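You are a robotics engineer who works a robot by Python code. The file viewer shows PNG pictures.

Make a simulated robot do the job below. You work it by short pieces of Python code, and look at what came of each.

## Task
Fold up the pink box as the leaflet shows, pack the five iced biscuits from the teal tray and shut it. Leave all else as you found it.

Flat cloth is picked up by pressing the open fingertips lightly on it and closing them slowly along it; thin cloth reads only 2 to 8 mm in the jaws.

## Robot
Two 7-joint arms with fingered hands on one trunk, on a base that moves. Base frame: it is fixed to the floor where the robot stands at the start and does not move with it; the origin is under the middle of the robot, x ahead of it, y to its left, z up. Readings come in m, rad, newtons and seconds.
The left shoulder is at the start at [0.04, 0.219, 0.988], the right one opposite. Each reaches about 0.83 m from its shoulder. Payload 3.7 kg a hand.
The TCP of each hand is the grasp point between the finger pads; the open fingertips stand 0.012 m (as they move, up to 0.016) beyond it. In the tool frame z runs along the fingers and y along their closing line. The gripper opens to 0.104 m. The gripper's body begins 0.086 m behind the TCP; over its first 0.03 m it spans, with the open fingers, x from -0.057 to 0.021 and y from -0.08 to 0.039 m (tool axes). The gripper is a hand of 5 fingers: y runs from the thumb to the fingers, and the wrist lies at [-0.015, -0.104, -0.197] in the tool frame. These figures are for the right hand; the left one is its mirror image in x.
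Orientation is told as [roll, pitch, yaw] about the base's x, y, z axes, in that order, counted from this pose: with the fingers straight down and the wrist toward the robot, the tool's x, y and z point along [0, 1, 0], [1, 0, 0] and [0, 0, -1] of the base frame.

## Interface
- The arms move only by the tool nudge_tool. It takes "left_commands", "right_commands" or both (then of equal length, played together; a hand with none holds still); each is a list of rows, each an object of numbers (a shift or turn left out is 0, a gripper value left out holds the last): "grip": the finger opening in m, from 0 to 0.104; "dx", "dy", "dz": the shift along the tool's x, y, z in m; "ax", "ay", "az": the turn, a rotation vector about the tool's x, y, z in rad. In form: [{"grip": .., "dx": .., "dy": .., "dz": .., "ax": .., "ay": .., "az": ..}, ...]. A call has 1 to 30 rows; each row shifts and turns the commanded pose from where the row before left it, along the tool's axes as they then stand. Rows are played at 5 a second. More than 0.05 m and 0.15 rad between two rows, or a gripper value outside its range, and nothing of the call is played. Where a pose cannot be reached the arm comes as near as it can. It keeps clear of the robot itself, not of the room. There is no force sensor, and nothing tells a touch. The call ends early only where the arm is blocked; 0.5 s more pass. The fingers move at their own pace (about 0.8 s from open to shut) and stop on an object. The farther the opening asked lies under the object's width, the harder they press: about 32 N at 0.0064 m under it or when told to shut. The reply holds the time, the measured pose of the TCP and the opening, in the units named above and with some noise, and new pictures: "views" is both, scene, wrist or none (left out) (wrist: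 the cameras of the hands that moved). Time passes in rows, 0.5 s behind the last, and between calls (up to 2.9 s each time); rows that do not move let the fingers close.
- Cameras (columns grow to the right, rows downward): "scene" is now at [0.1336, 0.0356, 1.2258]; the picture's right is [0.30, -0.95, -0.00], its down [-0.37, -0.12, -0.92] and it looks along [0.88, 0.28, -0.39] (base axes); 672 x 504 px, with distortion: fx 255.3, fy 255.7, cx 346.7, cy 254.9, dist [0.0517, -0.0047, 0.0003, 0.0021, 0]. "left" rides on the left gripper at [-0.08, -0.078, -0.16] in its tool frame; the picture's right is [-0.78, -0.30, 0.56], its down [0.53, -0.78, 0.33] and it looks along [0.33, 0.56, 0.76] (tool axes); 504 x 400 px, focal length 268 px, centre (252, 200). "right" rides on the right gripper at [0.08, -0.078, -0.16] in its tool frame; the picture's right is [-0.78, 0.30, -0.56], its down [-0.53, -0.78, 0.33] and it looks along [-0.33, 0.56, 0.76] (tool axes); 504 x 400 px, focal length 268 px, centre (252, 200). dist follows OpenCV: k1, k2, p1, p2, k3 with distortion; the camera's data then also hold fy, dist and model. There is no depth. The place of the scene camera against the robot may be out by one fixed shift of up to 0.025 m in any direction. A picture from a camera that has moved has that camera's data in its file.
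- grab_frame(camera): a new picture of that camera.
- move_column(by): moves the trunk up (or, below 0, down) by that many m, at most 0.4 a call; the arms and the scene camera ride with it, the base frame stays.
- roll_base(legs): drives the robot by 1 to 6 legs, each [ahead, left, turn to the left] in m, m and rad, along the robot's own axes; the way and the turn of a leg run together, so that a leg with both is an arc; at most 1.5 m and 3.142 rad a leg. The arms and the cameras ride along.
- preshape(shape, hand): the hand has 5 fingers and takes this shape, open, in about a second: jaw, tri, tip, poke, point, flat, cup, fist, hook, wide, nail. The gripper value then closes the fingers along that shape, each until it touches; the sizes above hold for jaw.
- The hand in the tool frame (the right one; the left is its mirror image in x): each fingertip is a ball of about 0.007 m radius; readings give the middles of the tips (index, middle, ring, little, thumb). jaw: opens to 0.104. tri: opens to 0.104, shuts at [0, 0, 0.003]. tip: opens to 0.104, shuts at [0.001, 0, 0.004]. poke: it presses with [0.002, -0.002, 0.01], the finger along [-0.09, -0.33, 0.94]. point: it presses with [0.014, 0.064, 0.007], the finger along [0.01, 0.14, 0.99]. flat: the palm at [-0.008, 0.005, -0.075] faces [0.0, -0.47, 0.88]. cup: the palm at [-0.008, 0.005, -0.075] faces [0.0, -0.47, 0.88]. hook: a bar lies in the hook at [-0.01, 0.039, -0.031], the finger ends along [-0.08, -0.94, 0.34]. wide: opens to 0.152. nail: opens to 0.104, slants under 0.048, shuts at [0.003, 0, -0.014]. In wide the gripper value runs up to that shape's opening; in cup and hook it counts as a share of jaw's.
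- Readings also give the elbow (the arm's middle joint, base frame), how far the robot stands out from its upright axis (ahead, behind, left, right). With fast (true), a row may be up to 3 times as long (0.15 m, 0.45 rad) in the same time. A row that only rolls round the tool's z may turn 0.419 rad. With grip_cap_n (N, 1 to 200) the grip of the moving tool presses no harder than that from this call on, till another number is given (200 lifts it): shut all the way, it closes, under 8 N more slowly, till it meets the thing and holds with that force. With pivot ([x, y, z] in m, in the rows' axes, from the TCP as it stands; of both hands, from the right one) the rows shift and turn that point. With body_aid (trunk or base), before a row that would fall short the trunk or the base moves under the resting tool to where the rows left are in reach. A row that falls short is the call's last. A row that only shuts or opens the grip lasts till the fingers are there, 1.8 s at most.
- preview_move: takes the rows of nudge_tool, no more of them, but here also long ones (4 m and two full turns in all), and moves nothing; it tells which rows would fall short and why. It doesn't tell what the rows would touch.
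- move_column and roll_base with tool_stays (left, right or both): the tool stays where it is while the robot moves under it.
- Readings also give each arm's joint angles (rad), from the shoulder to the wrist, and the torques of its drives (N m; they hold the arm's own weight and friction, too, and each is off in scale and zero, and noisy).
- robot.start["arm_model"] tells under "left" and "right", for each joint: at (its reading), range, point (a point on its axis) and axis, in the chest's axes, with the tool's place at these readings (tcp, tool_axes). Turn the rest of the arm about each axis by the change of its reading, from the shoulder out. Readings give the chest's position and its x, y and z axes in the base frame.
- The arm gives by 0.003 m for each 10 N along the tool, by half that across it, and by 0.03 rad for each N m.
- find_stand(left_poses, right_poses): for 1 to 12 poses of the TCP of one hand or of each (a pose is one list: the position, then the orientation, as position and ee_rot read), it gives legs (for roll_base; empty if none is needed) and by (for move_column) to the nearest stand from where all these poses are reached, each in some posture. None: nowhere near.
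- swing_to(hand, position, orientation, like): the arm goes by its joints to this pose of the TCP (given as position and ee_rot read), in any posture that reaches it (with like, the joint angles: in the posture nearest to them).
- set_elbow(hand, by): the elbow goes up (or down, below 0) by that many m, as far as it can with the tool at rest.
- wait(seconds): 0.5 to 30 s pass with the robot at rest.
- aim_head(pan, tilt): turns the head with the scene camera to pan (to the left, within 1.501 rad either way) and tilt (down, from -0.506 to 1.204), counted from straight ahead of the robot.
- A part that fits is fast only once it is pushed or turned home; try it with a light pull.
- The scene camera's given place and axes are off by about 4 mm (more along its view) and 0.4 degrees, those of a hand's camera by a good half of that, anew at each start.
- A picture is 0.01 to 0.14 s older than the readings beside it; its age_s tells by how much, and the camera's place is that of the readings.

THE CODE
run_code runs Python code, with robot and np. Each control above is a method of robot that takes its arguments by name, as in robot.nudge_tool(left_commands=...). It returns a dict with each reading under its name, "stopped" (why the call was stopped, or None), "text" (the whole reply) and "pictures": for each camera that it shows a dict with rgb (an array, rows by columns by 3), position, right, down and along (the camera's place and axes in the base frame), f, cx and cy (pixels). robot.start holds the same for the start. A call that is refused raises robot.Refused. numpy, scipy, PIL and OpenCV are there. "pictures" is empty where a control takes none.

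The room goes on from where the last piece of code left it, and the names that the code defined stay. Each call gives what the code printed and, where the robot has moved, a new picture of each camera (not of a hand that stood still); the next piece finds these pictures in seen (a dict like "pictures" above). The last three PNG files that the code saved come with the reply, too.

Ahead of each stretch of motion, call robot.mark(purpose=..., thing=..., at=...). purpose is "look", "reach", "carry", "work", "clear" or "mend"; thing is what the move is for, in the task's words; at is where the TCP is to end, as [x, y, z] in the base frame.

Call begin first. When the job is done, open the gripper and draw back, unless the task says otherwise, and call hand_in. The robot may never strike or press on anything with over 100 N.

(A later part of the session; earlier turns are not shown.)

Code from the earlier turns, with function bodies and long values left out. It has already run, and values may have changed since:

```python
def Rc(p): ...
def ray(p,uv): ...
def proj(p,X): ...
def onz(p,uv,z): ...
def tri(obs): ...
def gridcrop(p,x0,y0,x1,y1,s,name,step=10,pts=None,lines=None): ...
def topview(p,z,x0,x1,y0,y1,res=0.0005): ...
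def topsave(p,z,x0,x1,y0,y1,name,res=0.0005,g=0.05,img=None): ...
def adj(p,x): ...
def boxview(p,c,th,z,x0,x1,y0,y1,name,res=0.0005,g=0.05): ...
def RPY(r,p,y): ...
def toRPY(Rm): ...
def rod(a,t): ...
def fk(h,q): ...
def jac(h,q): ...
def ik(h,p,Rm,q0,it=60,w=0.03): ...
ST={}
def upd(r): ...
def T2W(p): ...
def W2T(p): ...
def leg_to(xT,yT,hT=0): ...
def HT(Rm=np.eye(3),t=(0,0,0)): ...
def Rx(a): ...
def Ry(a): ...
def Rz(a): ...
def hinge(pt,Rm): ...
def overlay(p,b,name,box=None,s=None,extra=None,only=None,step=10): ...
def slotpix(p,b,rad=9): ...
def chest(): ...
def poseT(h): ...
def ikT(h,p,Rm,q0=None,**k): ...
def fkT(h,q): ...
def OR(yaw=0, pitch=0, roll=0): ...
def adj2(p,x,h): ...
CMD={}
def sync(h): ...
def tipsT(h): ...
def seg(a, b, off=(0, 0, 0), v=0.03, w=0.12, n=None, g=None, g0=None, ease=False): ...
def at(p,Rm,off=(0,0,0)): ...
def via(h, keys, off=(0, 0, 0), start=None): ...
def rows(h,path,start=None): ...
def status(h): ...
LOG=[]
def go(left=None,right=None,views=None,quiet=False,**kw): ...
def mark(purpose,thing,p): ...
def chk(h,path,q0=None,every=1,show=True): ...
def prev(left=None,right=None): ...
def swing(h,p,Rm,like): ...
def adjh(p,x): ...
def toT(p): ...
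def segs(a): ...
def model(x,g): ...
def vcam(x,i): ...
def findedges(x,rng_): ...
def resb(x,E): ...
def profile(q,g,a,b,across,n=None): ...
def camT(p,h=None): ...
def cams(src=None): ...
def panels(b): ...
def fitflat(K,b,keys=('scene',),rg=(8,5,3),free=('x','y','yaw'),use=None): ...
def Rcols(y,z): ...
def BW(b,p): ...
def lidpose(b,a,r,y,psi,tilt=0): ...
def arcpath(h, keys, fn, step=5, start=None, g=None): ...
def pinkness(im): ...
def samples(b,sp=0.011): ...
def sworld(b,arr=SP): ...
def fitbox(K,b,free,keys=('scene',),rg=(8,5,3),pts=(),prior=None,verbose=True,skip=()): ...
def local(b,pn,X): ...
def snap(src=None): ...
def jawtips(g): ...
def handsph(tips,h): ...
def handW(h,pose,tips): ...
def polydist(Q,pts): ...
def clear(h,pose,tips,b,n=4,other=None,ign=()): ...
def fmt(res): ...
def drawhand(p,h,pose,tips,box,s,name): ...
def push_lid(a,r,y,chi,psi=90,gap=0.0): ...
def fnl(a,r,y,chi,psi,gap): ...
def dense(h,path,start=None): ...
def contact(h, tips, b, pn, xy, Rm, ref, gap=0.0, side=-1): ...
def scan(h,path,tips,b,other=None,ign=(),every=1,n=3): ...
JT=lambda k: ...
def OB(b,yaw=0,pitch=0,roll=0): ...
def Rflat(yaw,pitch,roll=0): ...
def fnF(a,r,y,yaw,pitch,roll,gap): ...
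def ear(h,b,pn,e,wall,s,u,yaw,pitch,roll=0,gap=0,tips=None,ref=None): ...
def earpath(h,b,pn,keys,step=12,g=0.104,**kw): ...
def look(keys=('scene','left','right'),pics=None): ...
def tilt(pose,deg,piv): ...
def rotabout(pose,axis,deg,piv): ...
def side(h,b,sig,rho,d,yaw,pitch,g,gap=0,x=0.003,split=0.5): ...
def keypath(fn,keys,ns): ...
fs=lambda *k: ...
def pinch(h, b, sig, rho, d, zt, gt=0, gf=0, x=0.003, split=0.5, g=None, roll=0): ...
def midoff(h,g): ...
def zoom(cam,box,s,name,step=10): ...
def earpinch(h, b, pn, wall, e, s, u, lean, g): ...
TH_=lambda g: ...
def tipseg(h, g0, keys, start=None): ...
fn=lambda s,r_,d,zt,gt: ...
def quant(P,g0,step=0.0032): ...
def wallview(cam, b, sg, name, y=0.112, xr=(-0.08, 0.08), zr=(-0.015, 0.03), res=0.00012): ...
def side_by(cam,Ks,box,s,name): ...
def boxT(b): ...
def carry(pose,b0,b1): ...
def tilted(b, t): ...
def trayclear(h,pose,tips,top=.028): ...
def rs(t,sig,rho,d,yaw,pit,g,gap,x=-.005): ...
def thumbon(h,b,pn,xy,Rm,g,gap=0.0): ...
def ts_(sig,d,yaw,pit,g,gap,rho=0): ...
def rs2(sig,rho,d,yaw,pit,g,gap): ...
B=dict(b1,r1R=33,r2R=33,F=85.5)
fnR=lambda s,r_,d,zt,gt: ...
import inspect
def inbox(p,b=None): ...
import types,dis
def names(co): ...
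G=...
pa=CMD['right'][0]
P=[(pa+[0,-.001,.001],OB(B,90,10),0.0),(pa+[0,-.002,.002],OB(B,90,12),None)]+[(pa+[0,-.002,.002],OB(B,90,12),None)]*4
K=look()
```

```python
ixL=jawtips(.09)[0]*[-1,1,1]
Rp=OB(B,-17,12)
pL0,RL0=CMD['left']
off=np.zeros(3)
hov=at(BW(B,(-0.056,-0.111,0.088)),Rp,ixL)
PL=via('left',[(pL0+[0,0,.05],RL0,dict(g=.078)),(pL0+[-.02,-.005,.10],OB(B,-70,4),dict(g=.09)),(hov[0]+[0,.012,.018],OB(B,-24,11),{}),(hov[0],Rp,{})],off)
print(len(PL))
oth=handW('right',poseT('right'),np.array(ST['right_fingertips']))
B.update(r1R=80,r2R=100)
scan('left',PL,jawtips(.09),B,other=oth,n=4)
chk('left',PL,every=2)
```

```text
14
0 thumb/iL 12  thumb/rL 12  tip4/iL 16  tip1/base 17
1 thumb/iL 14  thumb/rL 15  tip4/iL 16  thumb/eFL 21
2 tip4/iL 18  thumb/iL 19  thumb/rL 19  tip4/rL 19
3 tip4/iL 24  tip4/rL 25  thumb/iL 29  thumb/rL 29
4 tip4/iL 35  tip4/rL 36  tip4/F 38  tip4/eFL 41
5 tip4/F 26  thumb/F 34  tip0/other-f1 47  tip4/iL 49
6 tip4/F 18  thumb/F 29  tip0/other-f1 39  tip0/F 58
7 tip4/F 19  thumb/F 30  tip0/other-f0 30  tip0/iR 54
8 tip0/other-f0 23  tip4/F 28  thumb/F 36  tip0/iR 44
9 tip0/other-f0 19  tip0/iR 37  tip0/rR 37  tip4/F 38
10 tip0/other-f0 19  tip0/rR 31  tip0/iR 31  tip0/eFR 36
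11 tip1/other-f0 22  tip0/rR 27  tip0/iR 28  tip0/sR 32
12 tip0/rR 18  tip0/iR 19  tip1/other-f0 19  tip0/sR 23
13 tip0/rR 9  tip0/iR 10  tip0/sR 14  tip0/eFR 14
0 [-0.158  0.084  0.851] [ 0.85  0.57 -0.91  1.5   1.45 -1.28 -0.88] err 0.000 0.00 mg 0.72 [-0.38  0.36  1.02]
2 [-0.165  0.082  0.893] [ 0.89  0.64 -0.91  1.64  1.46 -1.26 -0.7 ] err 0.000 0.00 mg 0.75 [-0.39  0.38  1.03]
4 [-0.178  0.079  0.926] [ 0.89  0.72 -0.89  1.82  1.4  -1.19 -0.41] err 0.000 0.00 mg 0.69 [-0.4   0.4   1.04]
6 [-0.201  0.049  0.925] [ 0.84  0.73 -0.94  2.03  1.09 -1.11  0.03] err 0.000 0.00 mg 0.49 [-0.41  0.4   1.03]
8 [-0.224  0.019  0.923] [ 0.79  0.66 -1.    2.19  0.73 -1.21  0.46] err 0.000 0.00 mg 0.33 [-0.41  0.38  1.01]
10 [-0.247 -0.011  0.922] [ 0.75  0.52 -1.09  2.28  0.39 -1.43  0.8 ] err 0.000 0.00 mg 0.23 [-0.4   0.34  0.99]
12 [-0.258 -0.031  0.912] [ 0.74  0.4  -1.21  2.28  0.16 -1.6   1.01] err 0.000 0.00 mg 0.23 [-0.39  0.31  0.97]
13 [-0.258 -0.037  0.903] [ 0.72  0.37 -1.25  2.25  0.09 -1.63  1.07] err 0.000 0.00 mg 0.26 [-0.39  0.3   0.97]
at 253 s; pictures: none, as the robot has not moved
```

```python
pr=CMD['right'][0].copy();pr[1]=-0.0692;pr[2]=0.8535
PR=seg(CMD['right'],(pr,OB(B,90,8)),n=6)
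mark('reach','pink box: top of the right double wall',hov[0])
r=go(left=PL,right=PR,grip_cap_n=14)
K=look()
B3=fitbox(K,B,['x','y','yaw','F','B','lid'],keys=('scene','left','right'))
overlay(K['left'],B3,'a.png',only=['iR','sR','rR','slotR1','slotR-1','F','B']);overlay(K['right'],B3,'b.png',only=['iR','sR','rR','F','B']);zoom('scene',(300,205,410,305),9,'c.png')
```

```text
t 256.5 chest z 1.1873
left p [-0.2588 -0.0371  0.9009] err [-0.8774  0.3913 -1.9714] rot [ 0.1 -0.2  0.2] grip 0.0907 
  q [0.546, 0.288, -1.096, 2.262, -0.016, -1.658, 0.873] tq [7.81, 0.45, 3.09, 3.16, -0.81, 0.57, 0.35] 
  tips [[-0.0059, 0.0523, 0.0043], [0.0104, 0.0523, 0.0037], [0.0277, 0.0519, -0.0004], [0.0418, 0.0508, -0.0152], [-0.0005, -0.0525, 0.0034]]
right p [-0.1648 -0.0671  0.8558] err [0.5735 2.108  2.3   ] rot [ 0.1 -0.3  0.1] grip 0.0099 
  q [0.92, 0.578, -1.072, 1.525, 1.602, -1.075, -0.874] tq [12.64, 2.4, 6.6, 2.06, -0.15, 0.12, -0.39] 
  tips [[0.0061, 0.0106, 0.0039], [-0.0119, 0.0114, 0.0021], [-0.0268, 0.0112, -0.0005], [-0.0432, 0.0125, -0.0123], [0.0008, -0.0084, 0.0024]]
fit {'x': (-0.1435, 0.0003), 'y': (0.0515, 0.0002), 'yaw': (-4.8, 0.1), 'F': (85.4, 0.4), 'B': (84.5, 0.7), 'lid': (1.4, 1.0)} {'scene': 111, 'left': 56, 'right': 55} 0.52
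at 256 s; pictures: scene, right, left, a.png, b.png, c.png
```

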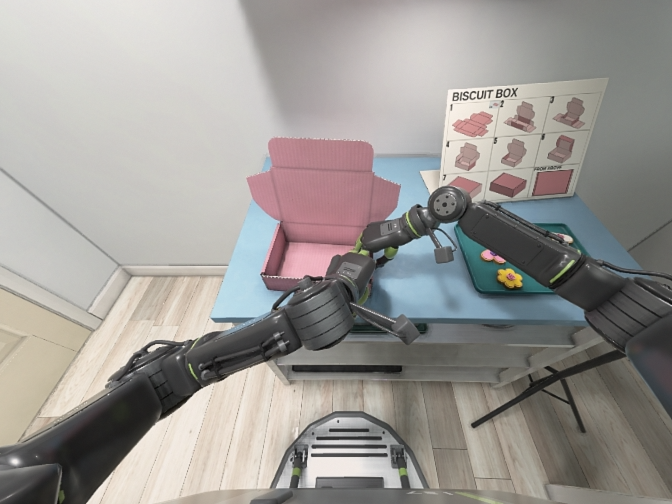

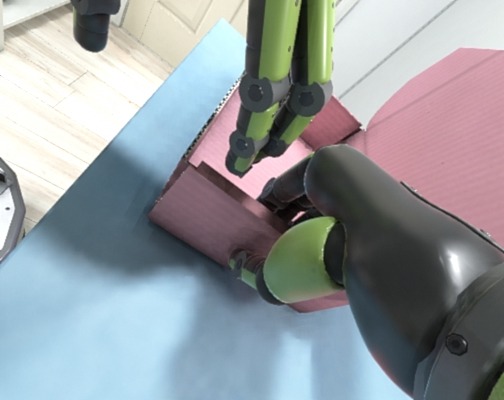

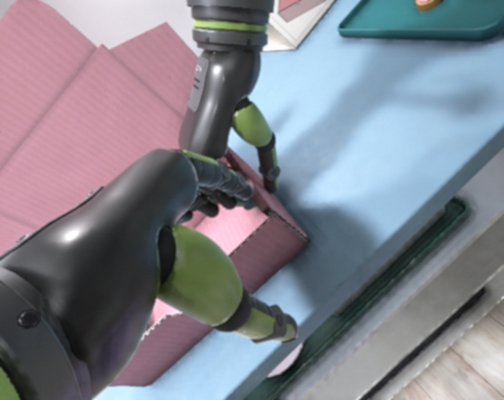

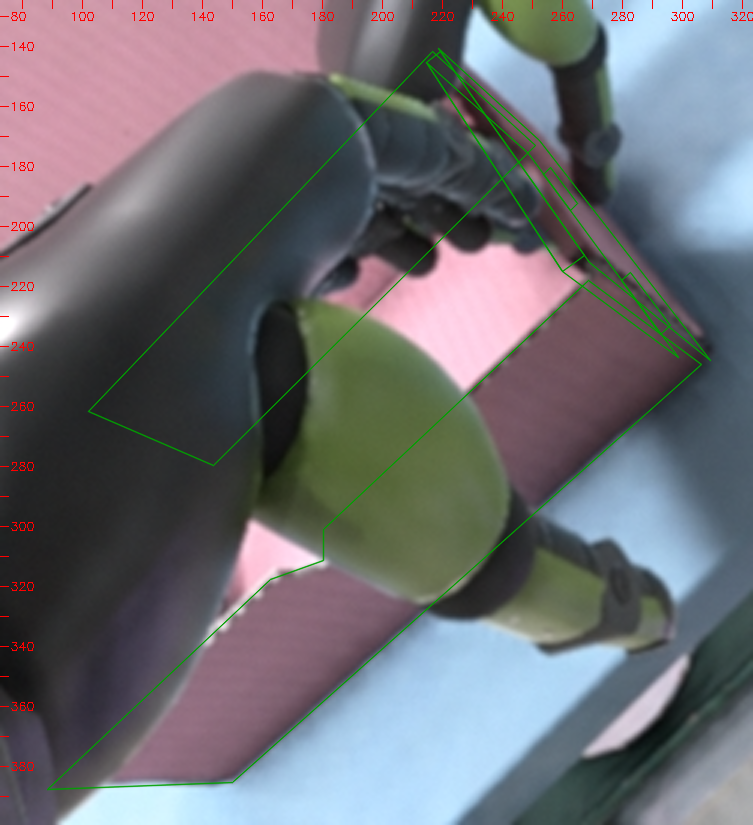

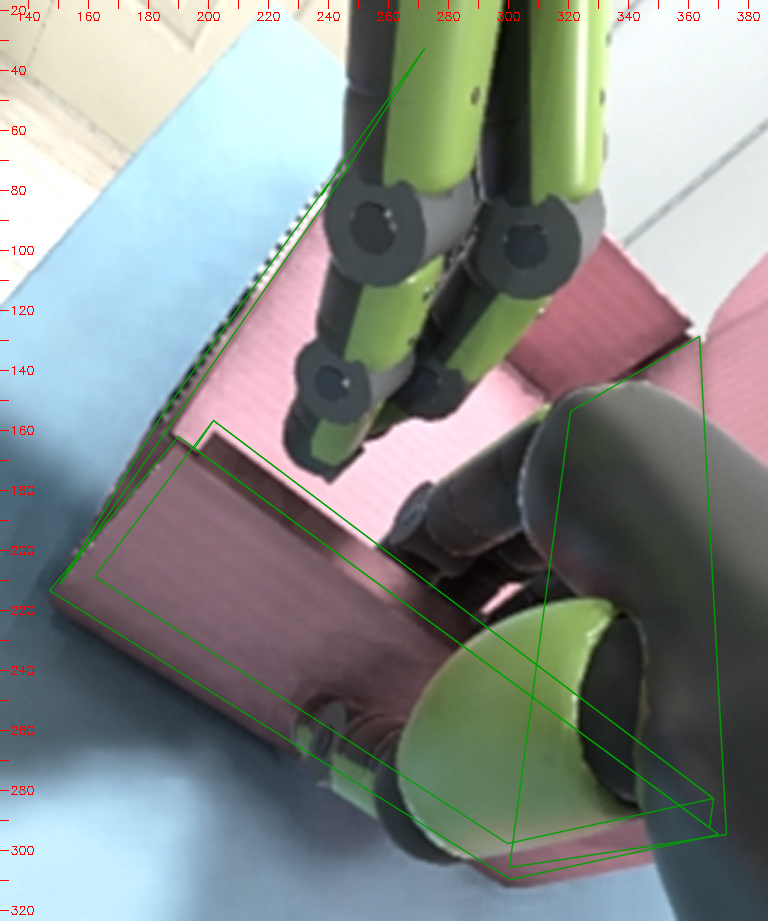

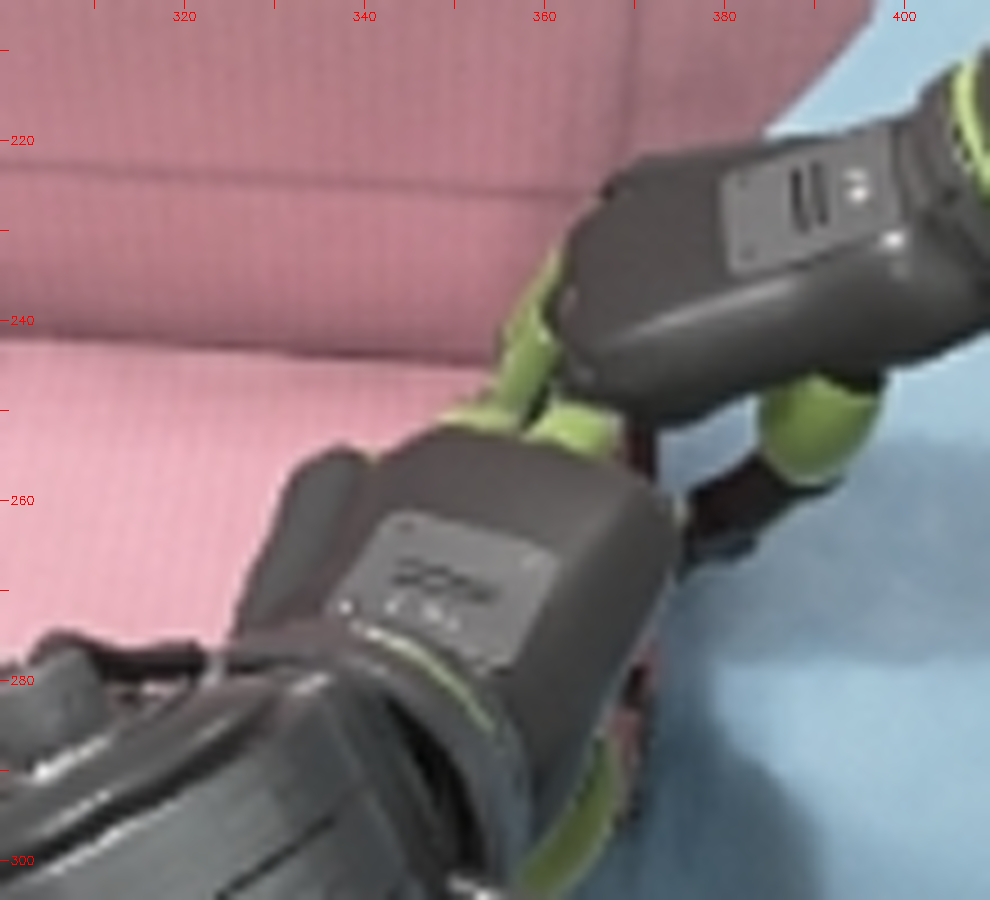

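```python
B4=fitbox(K,B3,['x','y','yaw','F','B','lid','roll','z'],keys=('scene','left','right'))
overlay(K['scene'],B3,'a.png')
zoom('left',(230,170,320,260),10,'b.png');zoom('right',(160,130,280,230),9,'c.png')
print(inbox(tipsT('left'),B3));print(inbox(tipsT('right'),B3))
```

```text
fit {'x': (-0.1434, 0.0003), 'y': (0.0512, 0.0003), 'yaw': (-5.0, 0.1), 'F': (85.6, 0.4), 'B': (85.0, 0.7), 'lid': (0.7, 1.0), 'roll': (-0.3, 0.1), 'z': (0.8226, 0.0003)} {'scene': 110, 'left': 54, 'right': 56} 0.49
[[-0.0584 -0.1164  0.0851]
 [-0.0545 -0.1006  0.0858]
 [-0.0515 -0.0835  0.0897]
 [-0.0521 -0.0689  0.104 ]
 [-0.1566 -0.086   0.0639]]
[[-0.0179 -0.1092  0.0308]
 [ 0.0001 -0.1078  0.0328]
 [ 0.015  -0.1077  0.0354]
 [ 0.0313 -0.1072  0.0473]
 [-0.0116 -0.128   0.0296]]
at 256 s; pictures: a.png, b.png, c.png
```

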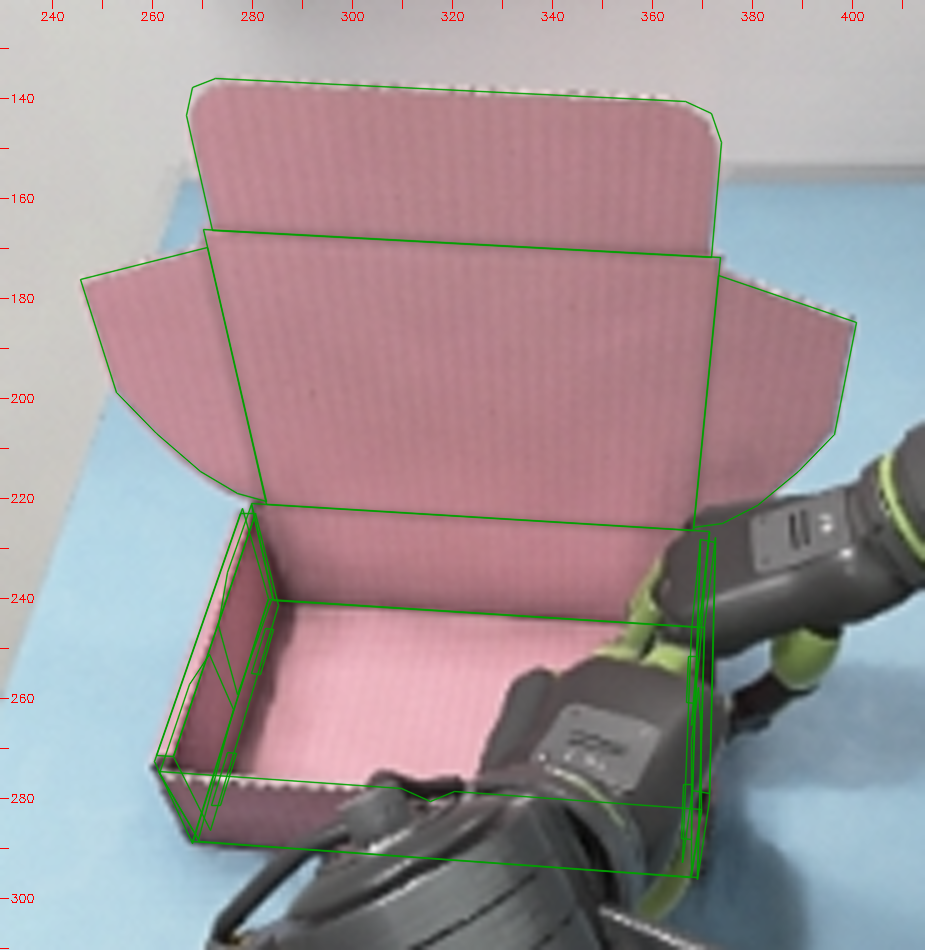

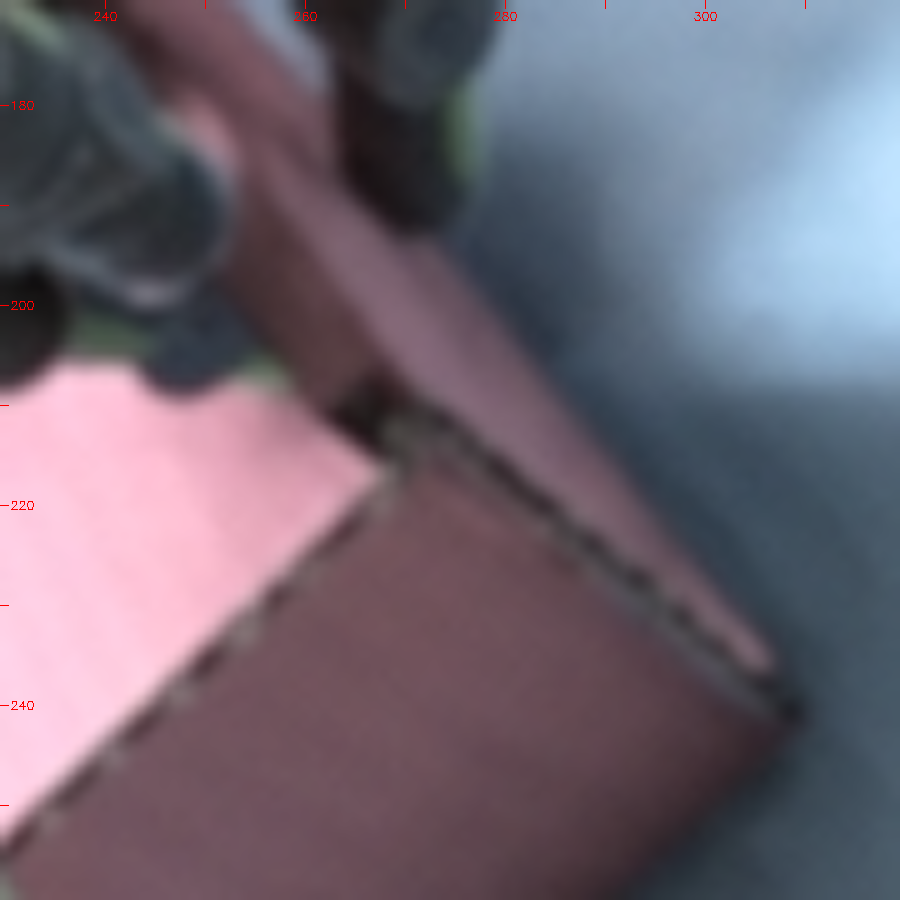

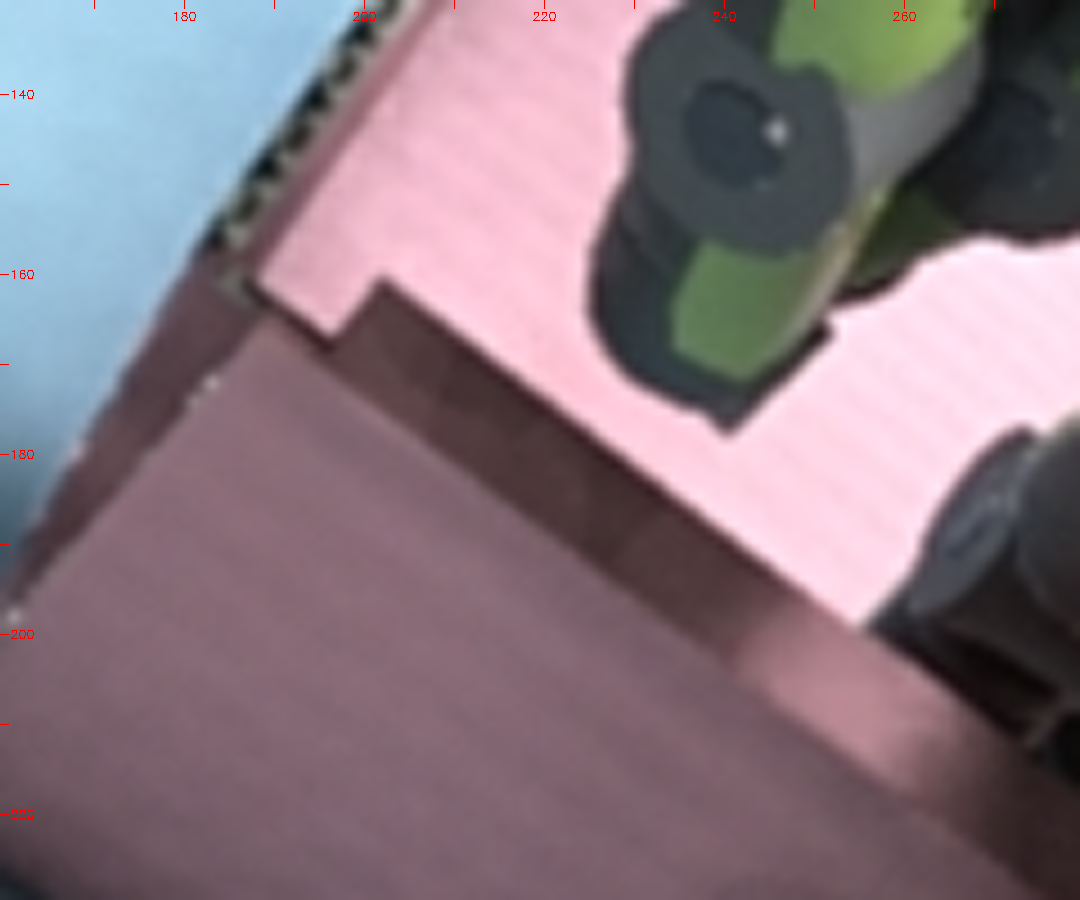

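```python
B=dict(B3)
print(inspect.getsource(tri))
for a_,b_ in [((202,160.5),(262,211)),((196.3,168),(268.5,206.5))]:
    t_=tri([('right',a_),('left',b_)]);print(t_,inbox(t_[0] if isinstance(t_,tuple) else t_))
```

```text
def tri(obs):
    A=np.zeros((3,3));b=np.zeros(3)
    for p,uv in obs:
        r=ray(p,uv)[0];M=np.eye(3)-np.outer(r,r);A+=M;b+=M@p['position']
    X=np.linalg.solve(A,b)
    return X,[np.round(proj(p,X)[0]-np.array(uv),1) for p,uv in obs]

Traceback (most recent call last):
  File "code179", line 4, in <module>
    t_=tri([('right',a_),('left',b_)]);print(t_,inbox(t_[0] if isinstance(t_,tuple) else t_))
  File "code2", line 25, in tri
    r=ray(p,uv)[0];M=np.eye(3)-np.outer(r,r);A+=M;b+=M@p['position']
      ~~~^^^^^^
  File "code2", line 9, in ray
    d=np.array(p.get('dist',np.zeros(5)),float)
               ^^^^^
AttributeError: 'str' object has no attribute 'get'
at 256 s; pictures: none, as the robot has not moved
```

```python
for a_,b_ in [((202,160.5),(262,211)),((196.3,168),(268.5,206.5))]:
    t_=tri([(K['right'],a_),(K['left'],b_)]);print(t_,inbox(t_[0]))
```

```text
(array([-0.2258, -0.0578,  0.8934]), [array([-0.6,  0.2]), array([-0.4, -0. ])]) [-0.0728 -0.1159  0.0708]
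(array([-0.2268, -0.0641,  0.8925]), [array([-0.7,  0.3]), array([-0.5, -0. ])]) [-0.0732 -0.1222  0.0699]
at 256 s; pictures: none, as the robot has not moved
```

```python
Rp=OB(B,-15,12)
PL=via('left',[(BW(B,(-0.055,-0.113,0.081)),Rp,dict(n=1)),(BW(B,(-0.055,-0.113,0.066)),Rp,dict(n=4)),(BW(B,(-0.055,-0.113,0.066)),Rp,dict(n=2))],ixL)
oth=handW('right',poseT('right'),np.array(ST['right_fingertips']))
scan('left',PL,jawtips(.09),B,other=oth,n=5,every=3)
PR=[(CMD['right'][0]+[0,.001,-.001],CMD['right'][1],None)]
mark('work','pink box: press the top of the right wall down so the tabs drop into their slots',PL[-1][0])
r=go(left=PL,right=PR,grip_cap_n=7)
print(r['text'][-400:])
K=look()
print(inbox(tipsT('left')));print(inbox(tipsT('right')))
zoom('left',(220,160,320,260),9,'b.png');zoom('right',(160,130,280,230),9,'c.png')
```

```text
0 tip0/rR 2  tip0/iR 3  tip0/sR 7  tip0/eFR 7  tip1/iR 10
3 tip0/iR -7  tip0/rR -7  tip0/eFR -3  tip0/sR 0  f0/rR 3
6 tip0/iR -7  tip0/eFR -4  tip0/rR -3  f0/rR -1  f0/iR -0
t 258.4 chest z 1.1874
left p [-0.2564 -0.0332  0.8876] err [-2.1201  0.1036  6.7286] rot [-0.9 -1.8  0.3] grip 0.0899 
  q [0.508, 0.335, -1.105, 2.244, -0.052, -1.552, 0.883] tq [4.19, 2.69, 1.02, -1.18, 0.63, -0.72, 0.25] 
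  tips [[-0.0062, 0.0543, 0.0028], [0.0104, 0.0523, 0.0037], [0.0277, 0.0519, -0.0004], [0.0418, 0.0508, -0.0152], [-0.0005, -0.0525, 0.0034]]
right p [-0.1654 -0.0658  0.8543] err [-0.0362  2.3919  1.8   ] rot [-0.3 -0.4 -0. ] grip 0.011 
  q [0.918, 0.574, -1.073, 1.518, 1.599, -1.075, -0.876] tq [12.21, 1.54, 5.82, 2.96, 0.27, 0.11, -0.32] 
  tips [[0.0065, 0.011, 0.0025], [-0.0119, 0.0114, 0.0021], [-0.0267, 0.0122, 0.0001], [-0.0432, 0.0125, -0.0123], [-0.0005, -0.0097, 0.0019]]
urn about the tool's z of: [4.538, -0.873]
right joints allow a turn about the tool's z of: [2.269, -2.269]
trunk travel left (down, up): [-0.425, 0.047]
robot x, y, heading: [0.1514, -0.0457, 0.242]
stands out: [0.537, 0.328, 0.379, 0.455]
chest position: [0.1543, -0.0477, 1.1874]
chest axes: [[0.971, 0.2392, 0.0001], [-0.2392, 0.971, 0.0001], [-0.0001, -0.0001, 1.0]]
head pan, tilt: [0.0, 0.901]
[[-0.0553 -0.1135  0.0754]
 [-0.0527 -0.097   0.074 ]
 [-0.0497 -0.0799  0.0778]
 [-0.0506 -0.065   0.0918]
 [-0.154  -0.0818  0.049 ]]
[[-0.019  -0.1078  0.0306]
 [-0.0006 -0.1066  0.0312]
 [ 0.0141 -0.1054  0.0334]
 [ 0.0306 -0.1061  0.0459]
 [-0.011  -0.1281  0.0285]]
at 258 s; pictures: scene, left, b.png, c.png
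```

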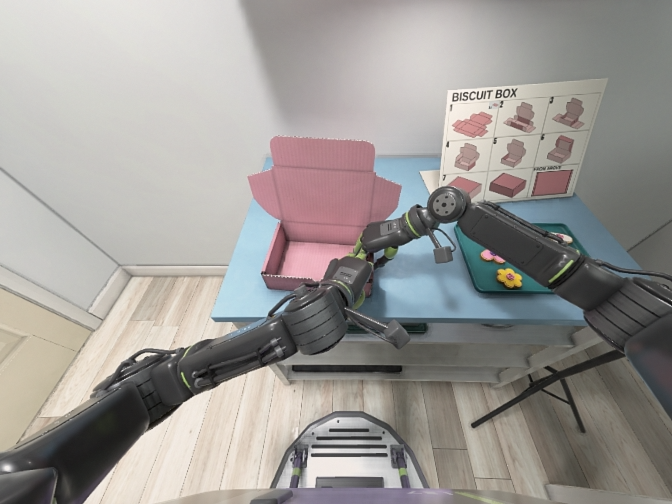

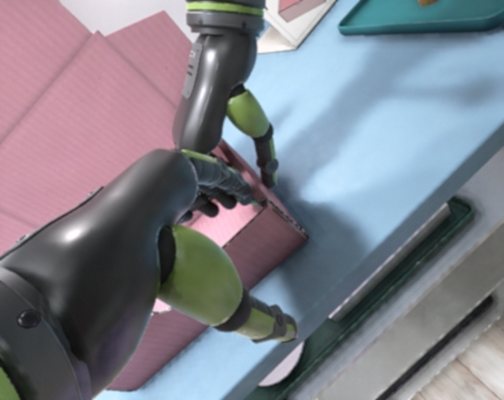

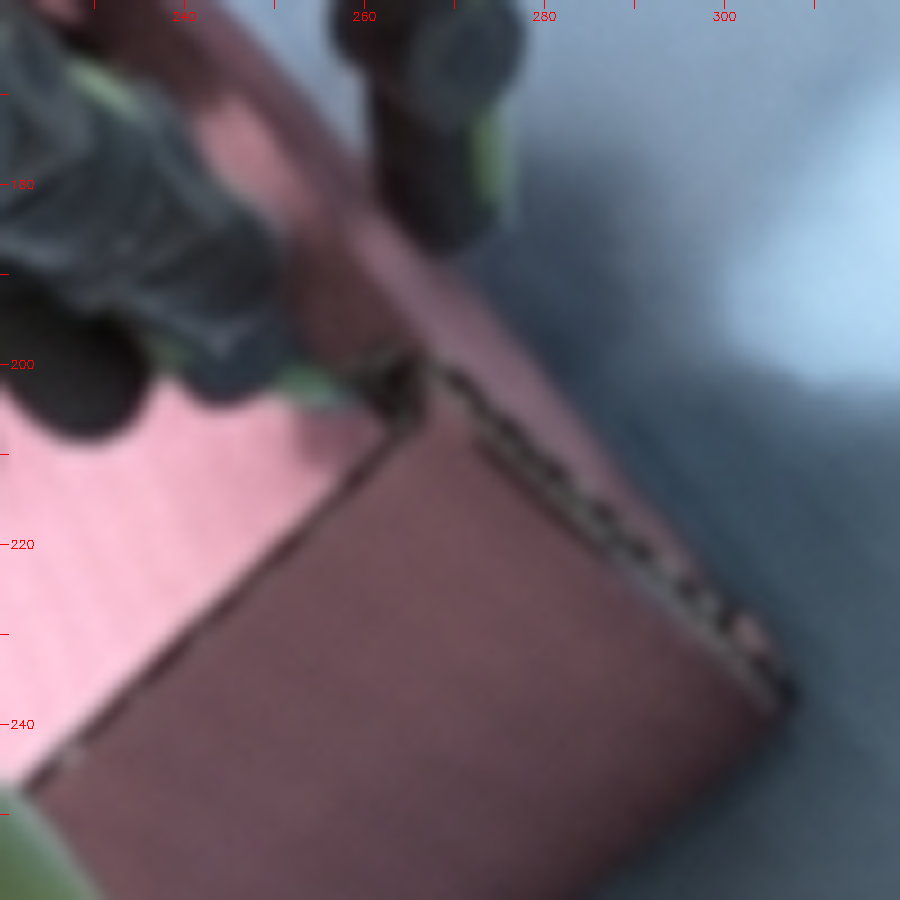

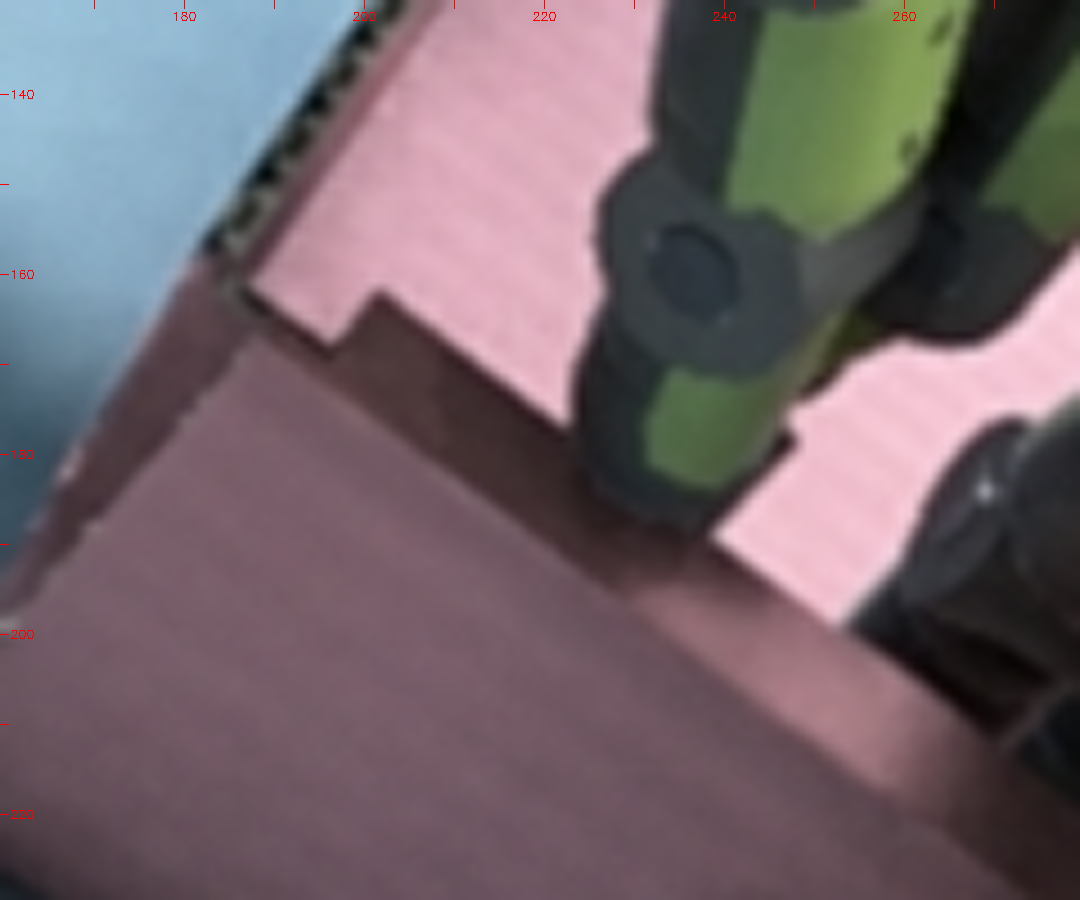

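```python
print('click' in r['text'].lower(), r['text'][:200])
for a_,b_ in [((202,161.7),(257,202.5)),((196.3,168.3),(265,197.5))]:
    t_=tri([(K['right'],a_),(K['left'],b_)]);print(t_,inbox(t_[0]))
B4=fitbox(K,B,['x','y','yaw','F','B','lid'],keys=('scene','left','right'))
for a_,b_ in [((202,161.7),(257,202.5)),((196.3,168.3),(265,197.5))]:
    t_=tri([(K['right'],a_),(K['left'],b_)]);print(inbox(t_[0],B4))
zoom('left',(245,185,285,215),20,'b.png')
```

```text
False time_s: 258.4
left_position: [0.5304, 0.0291, 0.8876]
left_ee_rot: [-0.004, -0.244, -0.098]
left_grip_width: 0.0899
left_shape: jaw
left_fingertips: [[-0.0062, 0.0543, 0.0028], [0.0104, 0.0523, 0.0037
(array([-0.2256, -0.0567,  0.8925]), [array([-1.7,  0.9]), array([-1.3, -0.2])]) [-0.0727 -0.1147  0.0699]
(array([-0.2272, -0.0634,  0.8921]), [array([-2.8,  1.4]), array([-2.1, -0.3])]) [-0.0737 -0.1216  0.0694]
fit {'x': (-0.1429, 0.0003), 'y': (0.0516, 0.0002), 'yaw': (-5.2, 0.1), 'F': (85.7, 0.4), 'B': (85.8, 0.7), 'lid': (-0.9, 1.0)} {'scene': 114, 'left': 50, 'right': 51} 0.55
[-0.0724 -0.1154  0.0699]
[-0.0734 -0.1222  0.0694]
at 258 s; pictures: b.png
```

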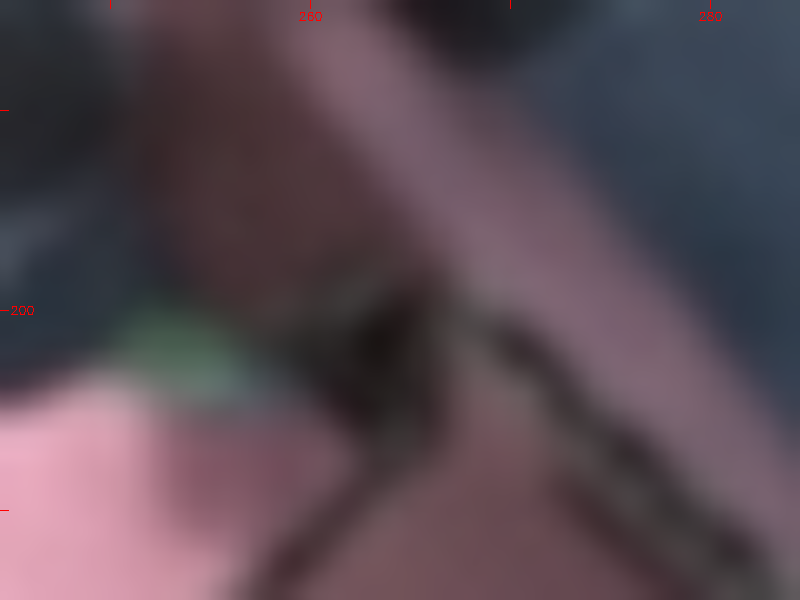

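```python
B=dict(B4)
pl,Rl=CMD['left'];pr,Rr=CMD['right']
PL=[(pl+[0,.001,-.0012],Rl,None),(pl+[0,.002,-.0025],Rl,None)]+[(pl+[0,.002,-.0025],Rl,None)]*3
PR=[(pr+[0,.001,-.0005],Rr,None)]
r=go(left=PL,right=PR,grip_cap_n=14)
print(inbox(tipsT('left'))[0]);print(inbox(tipsT('right')))
K=look();K1=K
zoom('right',(160,130,280,230),9,'a.png')
pl,Rl=CMD['left'];pr,Rr=CMD['right']
r=go(right=[(pr,Rr,.03),(pr+[0,.003,.001],Rr,None)],grip_cap_n=14)
r=go(left=[(pl+[0,0,.006],Rl,None),(pl+[0,0,.012],Rl,None),(pl+[0,0,.02],Rl,None)])
K=look()
zoom('left',(220,160,320,260),9,'b.png');zoom('right',(160,130,280,230),9,'c.png')
```

```text
t 259.6 chest z 1.1874
left p [-0.2543 -0.032   0.8866] err [-0.0618 -0.6541  8.2286] rot [-1.2 -2.2  0.3] grip 0.0905 
  q [0.501, 0.347, -1.103, 2.248, -0.061, -1.536, 0.885] tq [2.86, 3.91, 0.24, -2.21, 1.18, -1.47, 0.17] 
  tips [[-0.0064, 0.0539, 0.0043], [0.0104, 0.0523, 0.0037], [0.0277, 0.0519, -0.0004], [0.0418, 0.0508, -0.0152], [-0.0005, -0.0525, 0.0034]]
right p [-0.1656 -0.0655  0.854 ] err [-0.1583  1.7311  2.    ] rot [-0.3 -0.4 -0. ] grip 0.0106 
  q [0.92, 0.572, -1.073, 1.517, 1.597, -1.075, -0.876] tq [12.01, 0.82, 5.76, 3.1, 0.37, 0.15, -0.31] 
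  tips [[0.0062, 0.0106, 0.003], [-0.0119, 0.0114, 0.0021], [-0.0269, 0.011, -0.0018], [-0.0432, 0.0125, -0.0123], [-0.0005, -0.0097, 0.0019]]
[-0.0533 -0.1127  0.0733]
[[-0.0186 -0.108   0.0298]
 [-0.0006 -0.1064  0.0309]
 [ 0.0144 -0.1066  0.0349]
 [ 0.0306 -0.1056  0.0456]
 [-0.0108 -0.1279  0.0282]]
t 262.1 chest z 1.1871
right p [-0.1653 -0.0639  0.8525] err [ 0.1286  0.3084 -0.5   ] rot [-0.3 -0.2 -0. ] grip 0.0282 
  q [0.916, 0.567, -1.077, 1.517, 1.593, -1.072, -0.871] tq [15.02, 1.5, 8.28, 3.6, 0.62, 0.64, -0.31] 
  tips [[0.0061, 0.0219, 0.004], [-0.0111, 0.0217, 0.0037], [-0.027, 0.0218, 0.0001], [-0.0429, 0.0245, -0.0122], [-0.0003, -0.0233, 0.0034]]
t 263.2 chest z 1.1871
left p [-0.2564 -0.0309  0.8969] err [-2.1506  0.4804 -1.4714] rot [ 0.2 -0.3  0.3] grip 0.089 
  q [0.543, 0.325, -1.094, 2.26, 0.0, -1.616, 0.874] tq [8.47, -0.08, 3.93, 3.06, -0.7, 0.39, 0.34] 
  tips [[-0.0053, 0.041, 0.0058], [0.0104, 0.0523, 0.0037], [0.0277, 0.0519, -0.0004], [0.0418, 0.0508, -0.0152], [-0.0005, -0.0525, 0.0034]]
at 263 s; pictures: scene, right, left, a.png, b.png, c.png
```

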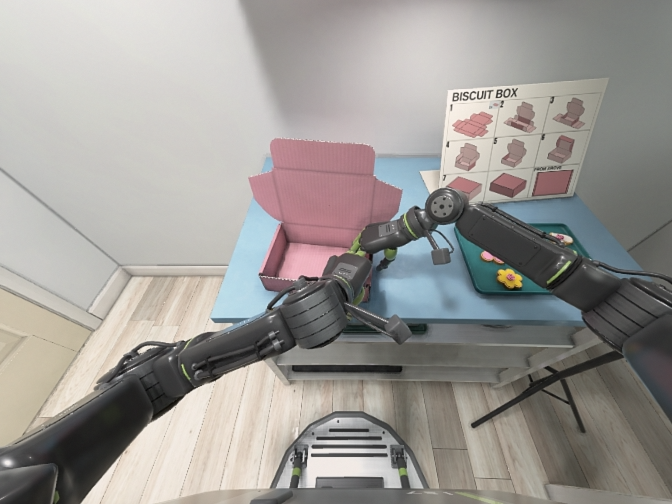

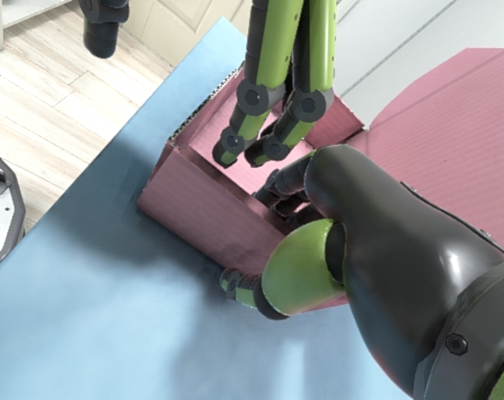

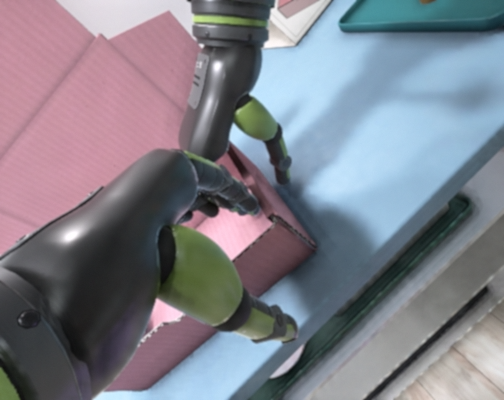

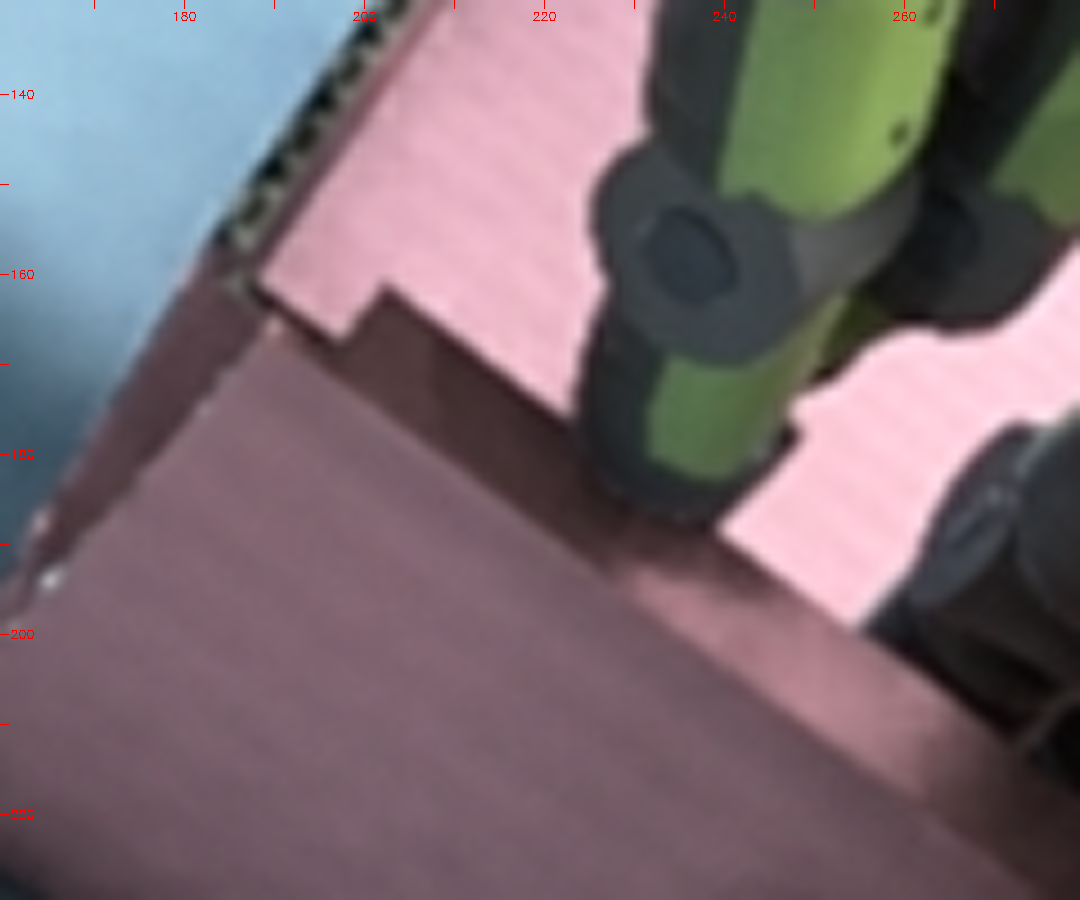

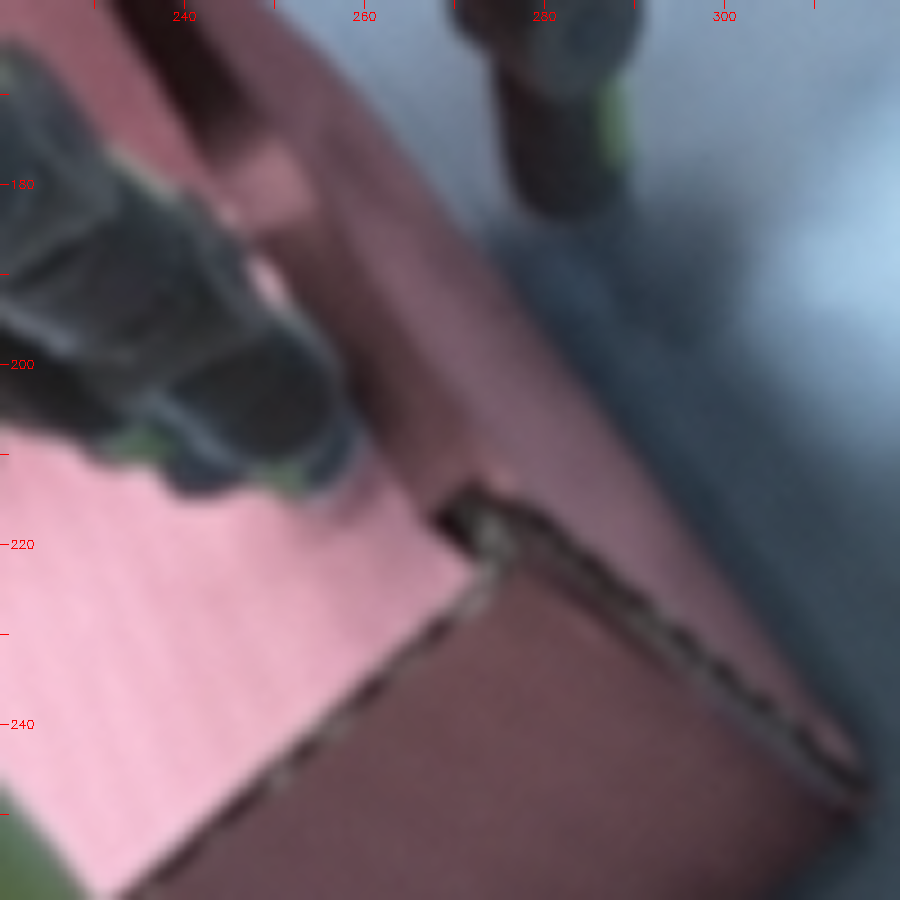

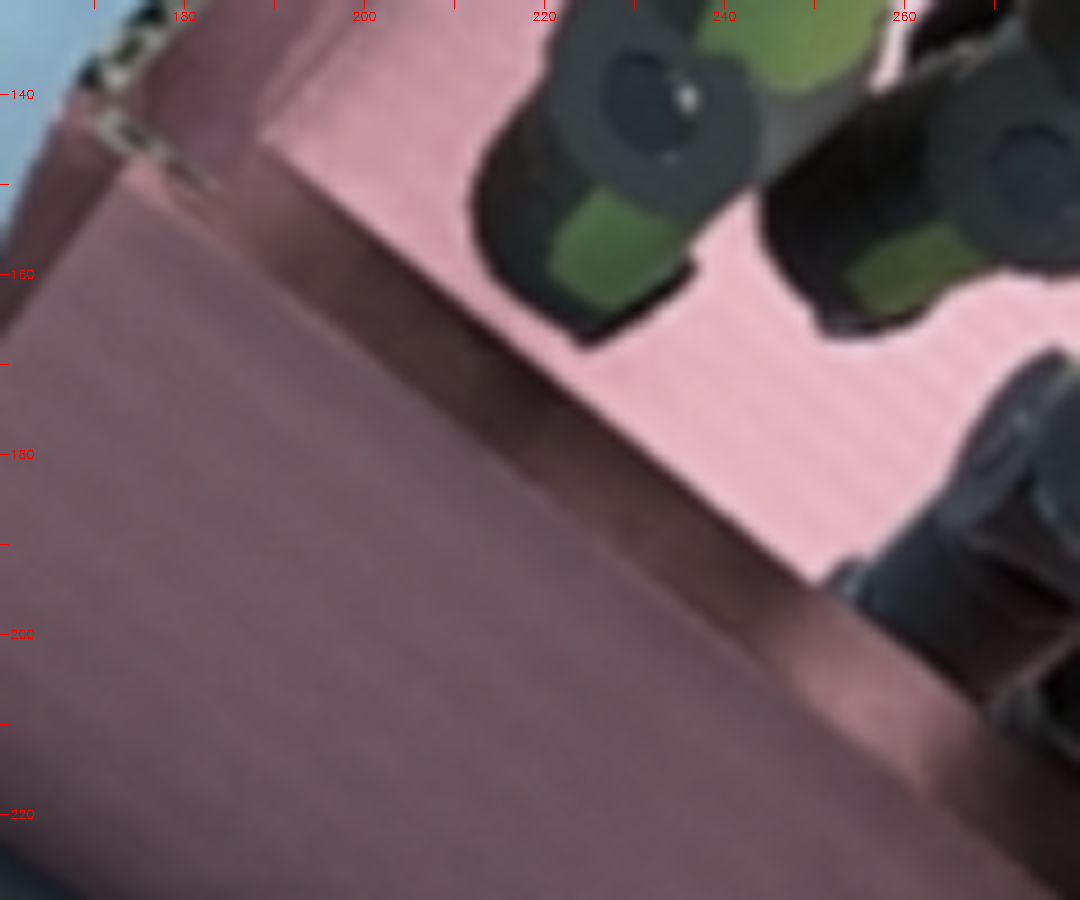

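```python
B.update(r1R=88,r2R=92,x=B['x']-.008,yaw=B['yaw']-2)
B4=fitbox(K,B,['x','y','yaw','F','B','lid'],keys=('scene','left','right'),rg=(10,8,5,3))
print(inbox(tipsT('left'),B4)[0]);print(inbox(tipsT('right'),B4))
for a_,b_ in [((188.5,145),(267.5,217)),((181.5,152.5),(273.5,212))]:
    t_=tri([(K['right'],a_),(K['left'],b_)]);print(t_[1],inbox(t_[0],B4))
overlay(K['scene'],B4,'a.png');overlay(K['right'],B4,'b.png',only=['iR','sR','rR','F','B']);zoom('left',(170,110,330,270),6,'c.png')
```

```text
fit {'x': (-0.1501, 0.0003), 'y': (0.0527, 0.0002), 'yaw': (-7.3, 0.1), 'F': (87.0, 0.4), 'B': (82.5, 0.7), 'lid': (3.7, 1.0)} {'scene': 112, 'left': 53, 'right': 53} 0.61
[-0.0557 -0.1103  0.0773]
[[-0.0079 -0.0961  0.0284]
 [ 0.0093 -0.0948  0.0288]
 [ 0.0252 -0.0938  0.0324]
 [ 0.0409 -0.0914  0.045 ]
 [ 0.0025 -0.1403  0.023 ]]
[array([-2.9,  1.2]), array([-2.2, -0.3])] [-0.0718 -0.1155  0.0685]
[array([-2.2,  0.9]), array([-1.6, -0.2])] [-0.072  -0.1218  0.0677]
at 263 s; pictures: a.png, b.png, c.png
```

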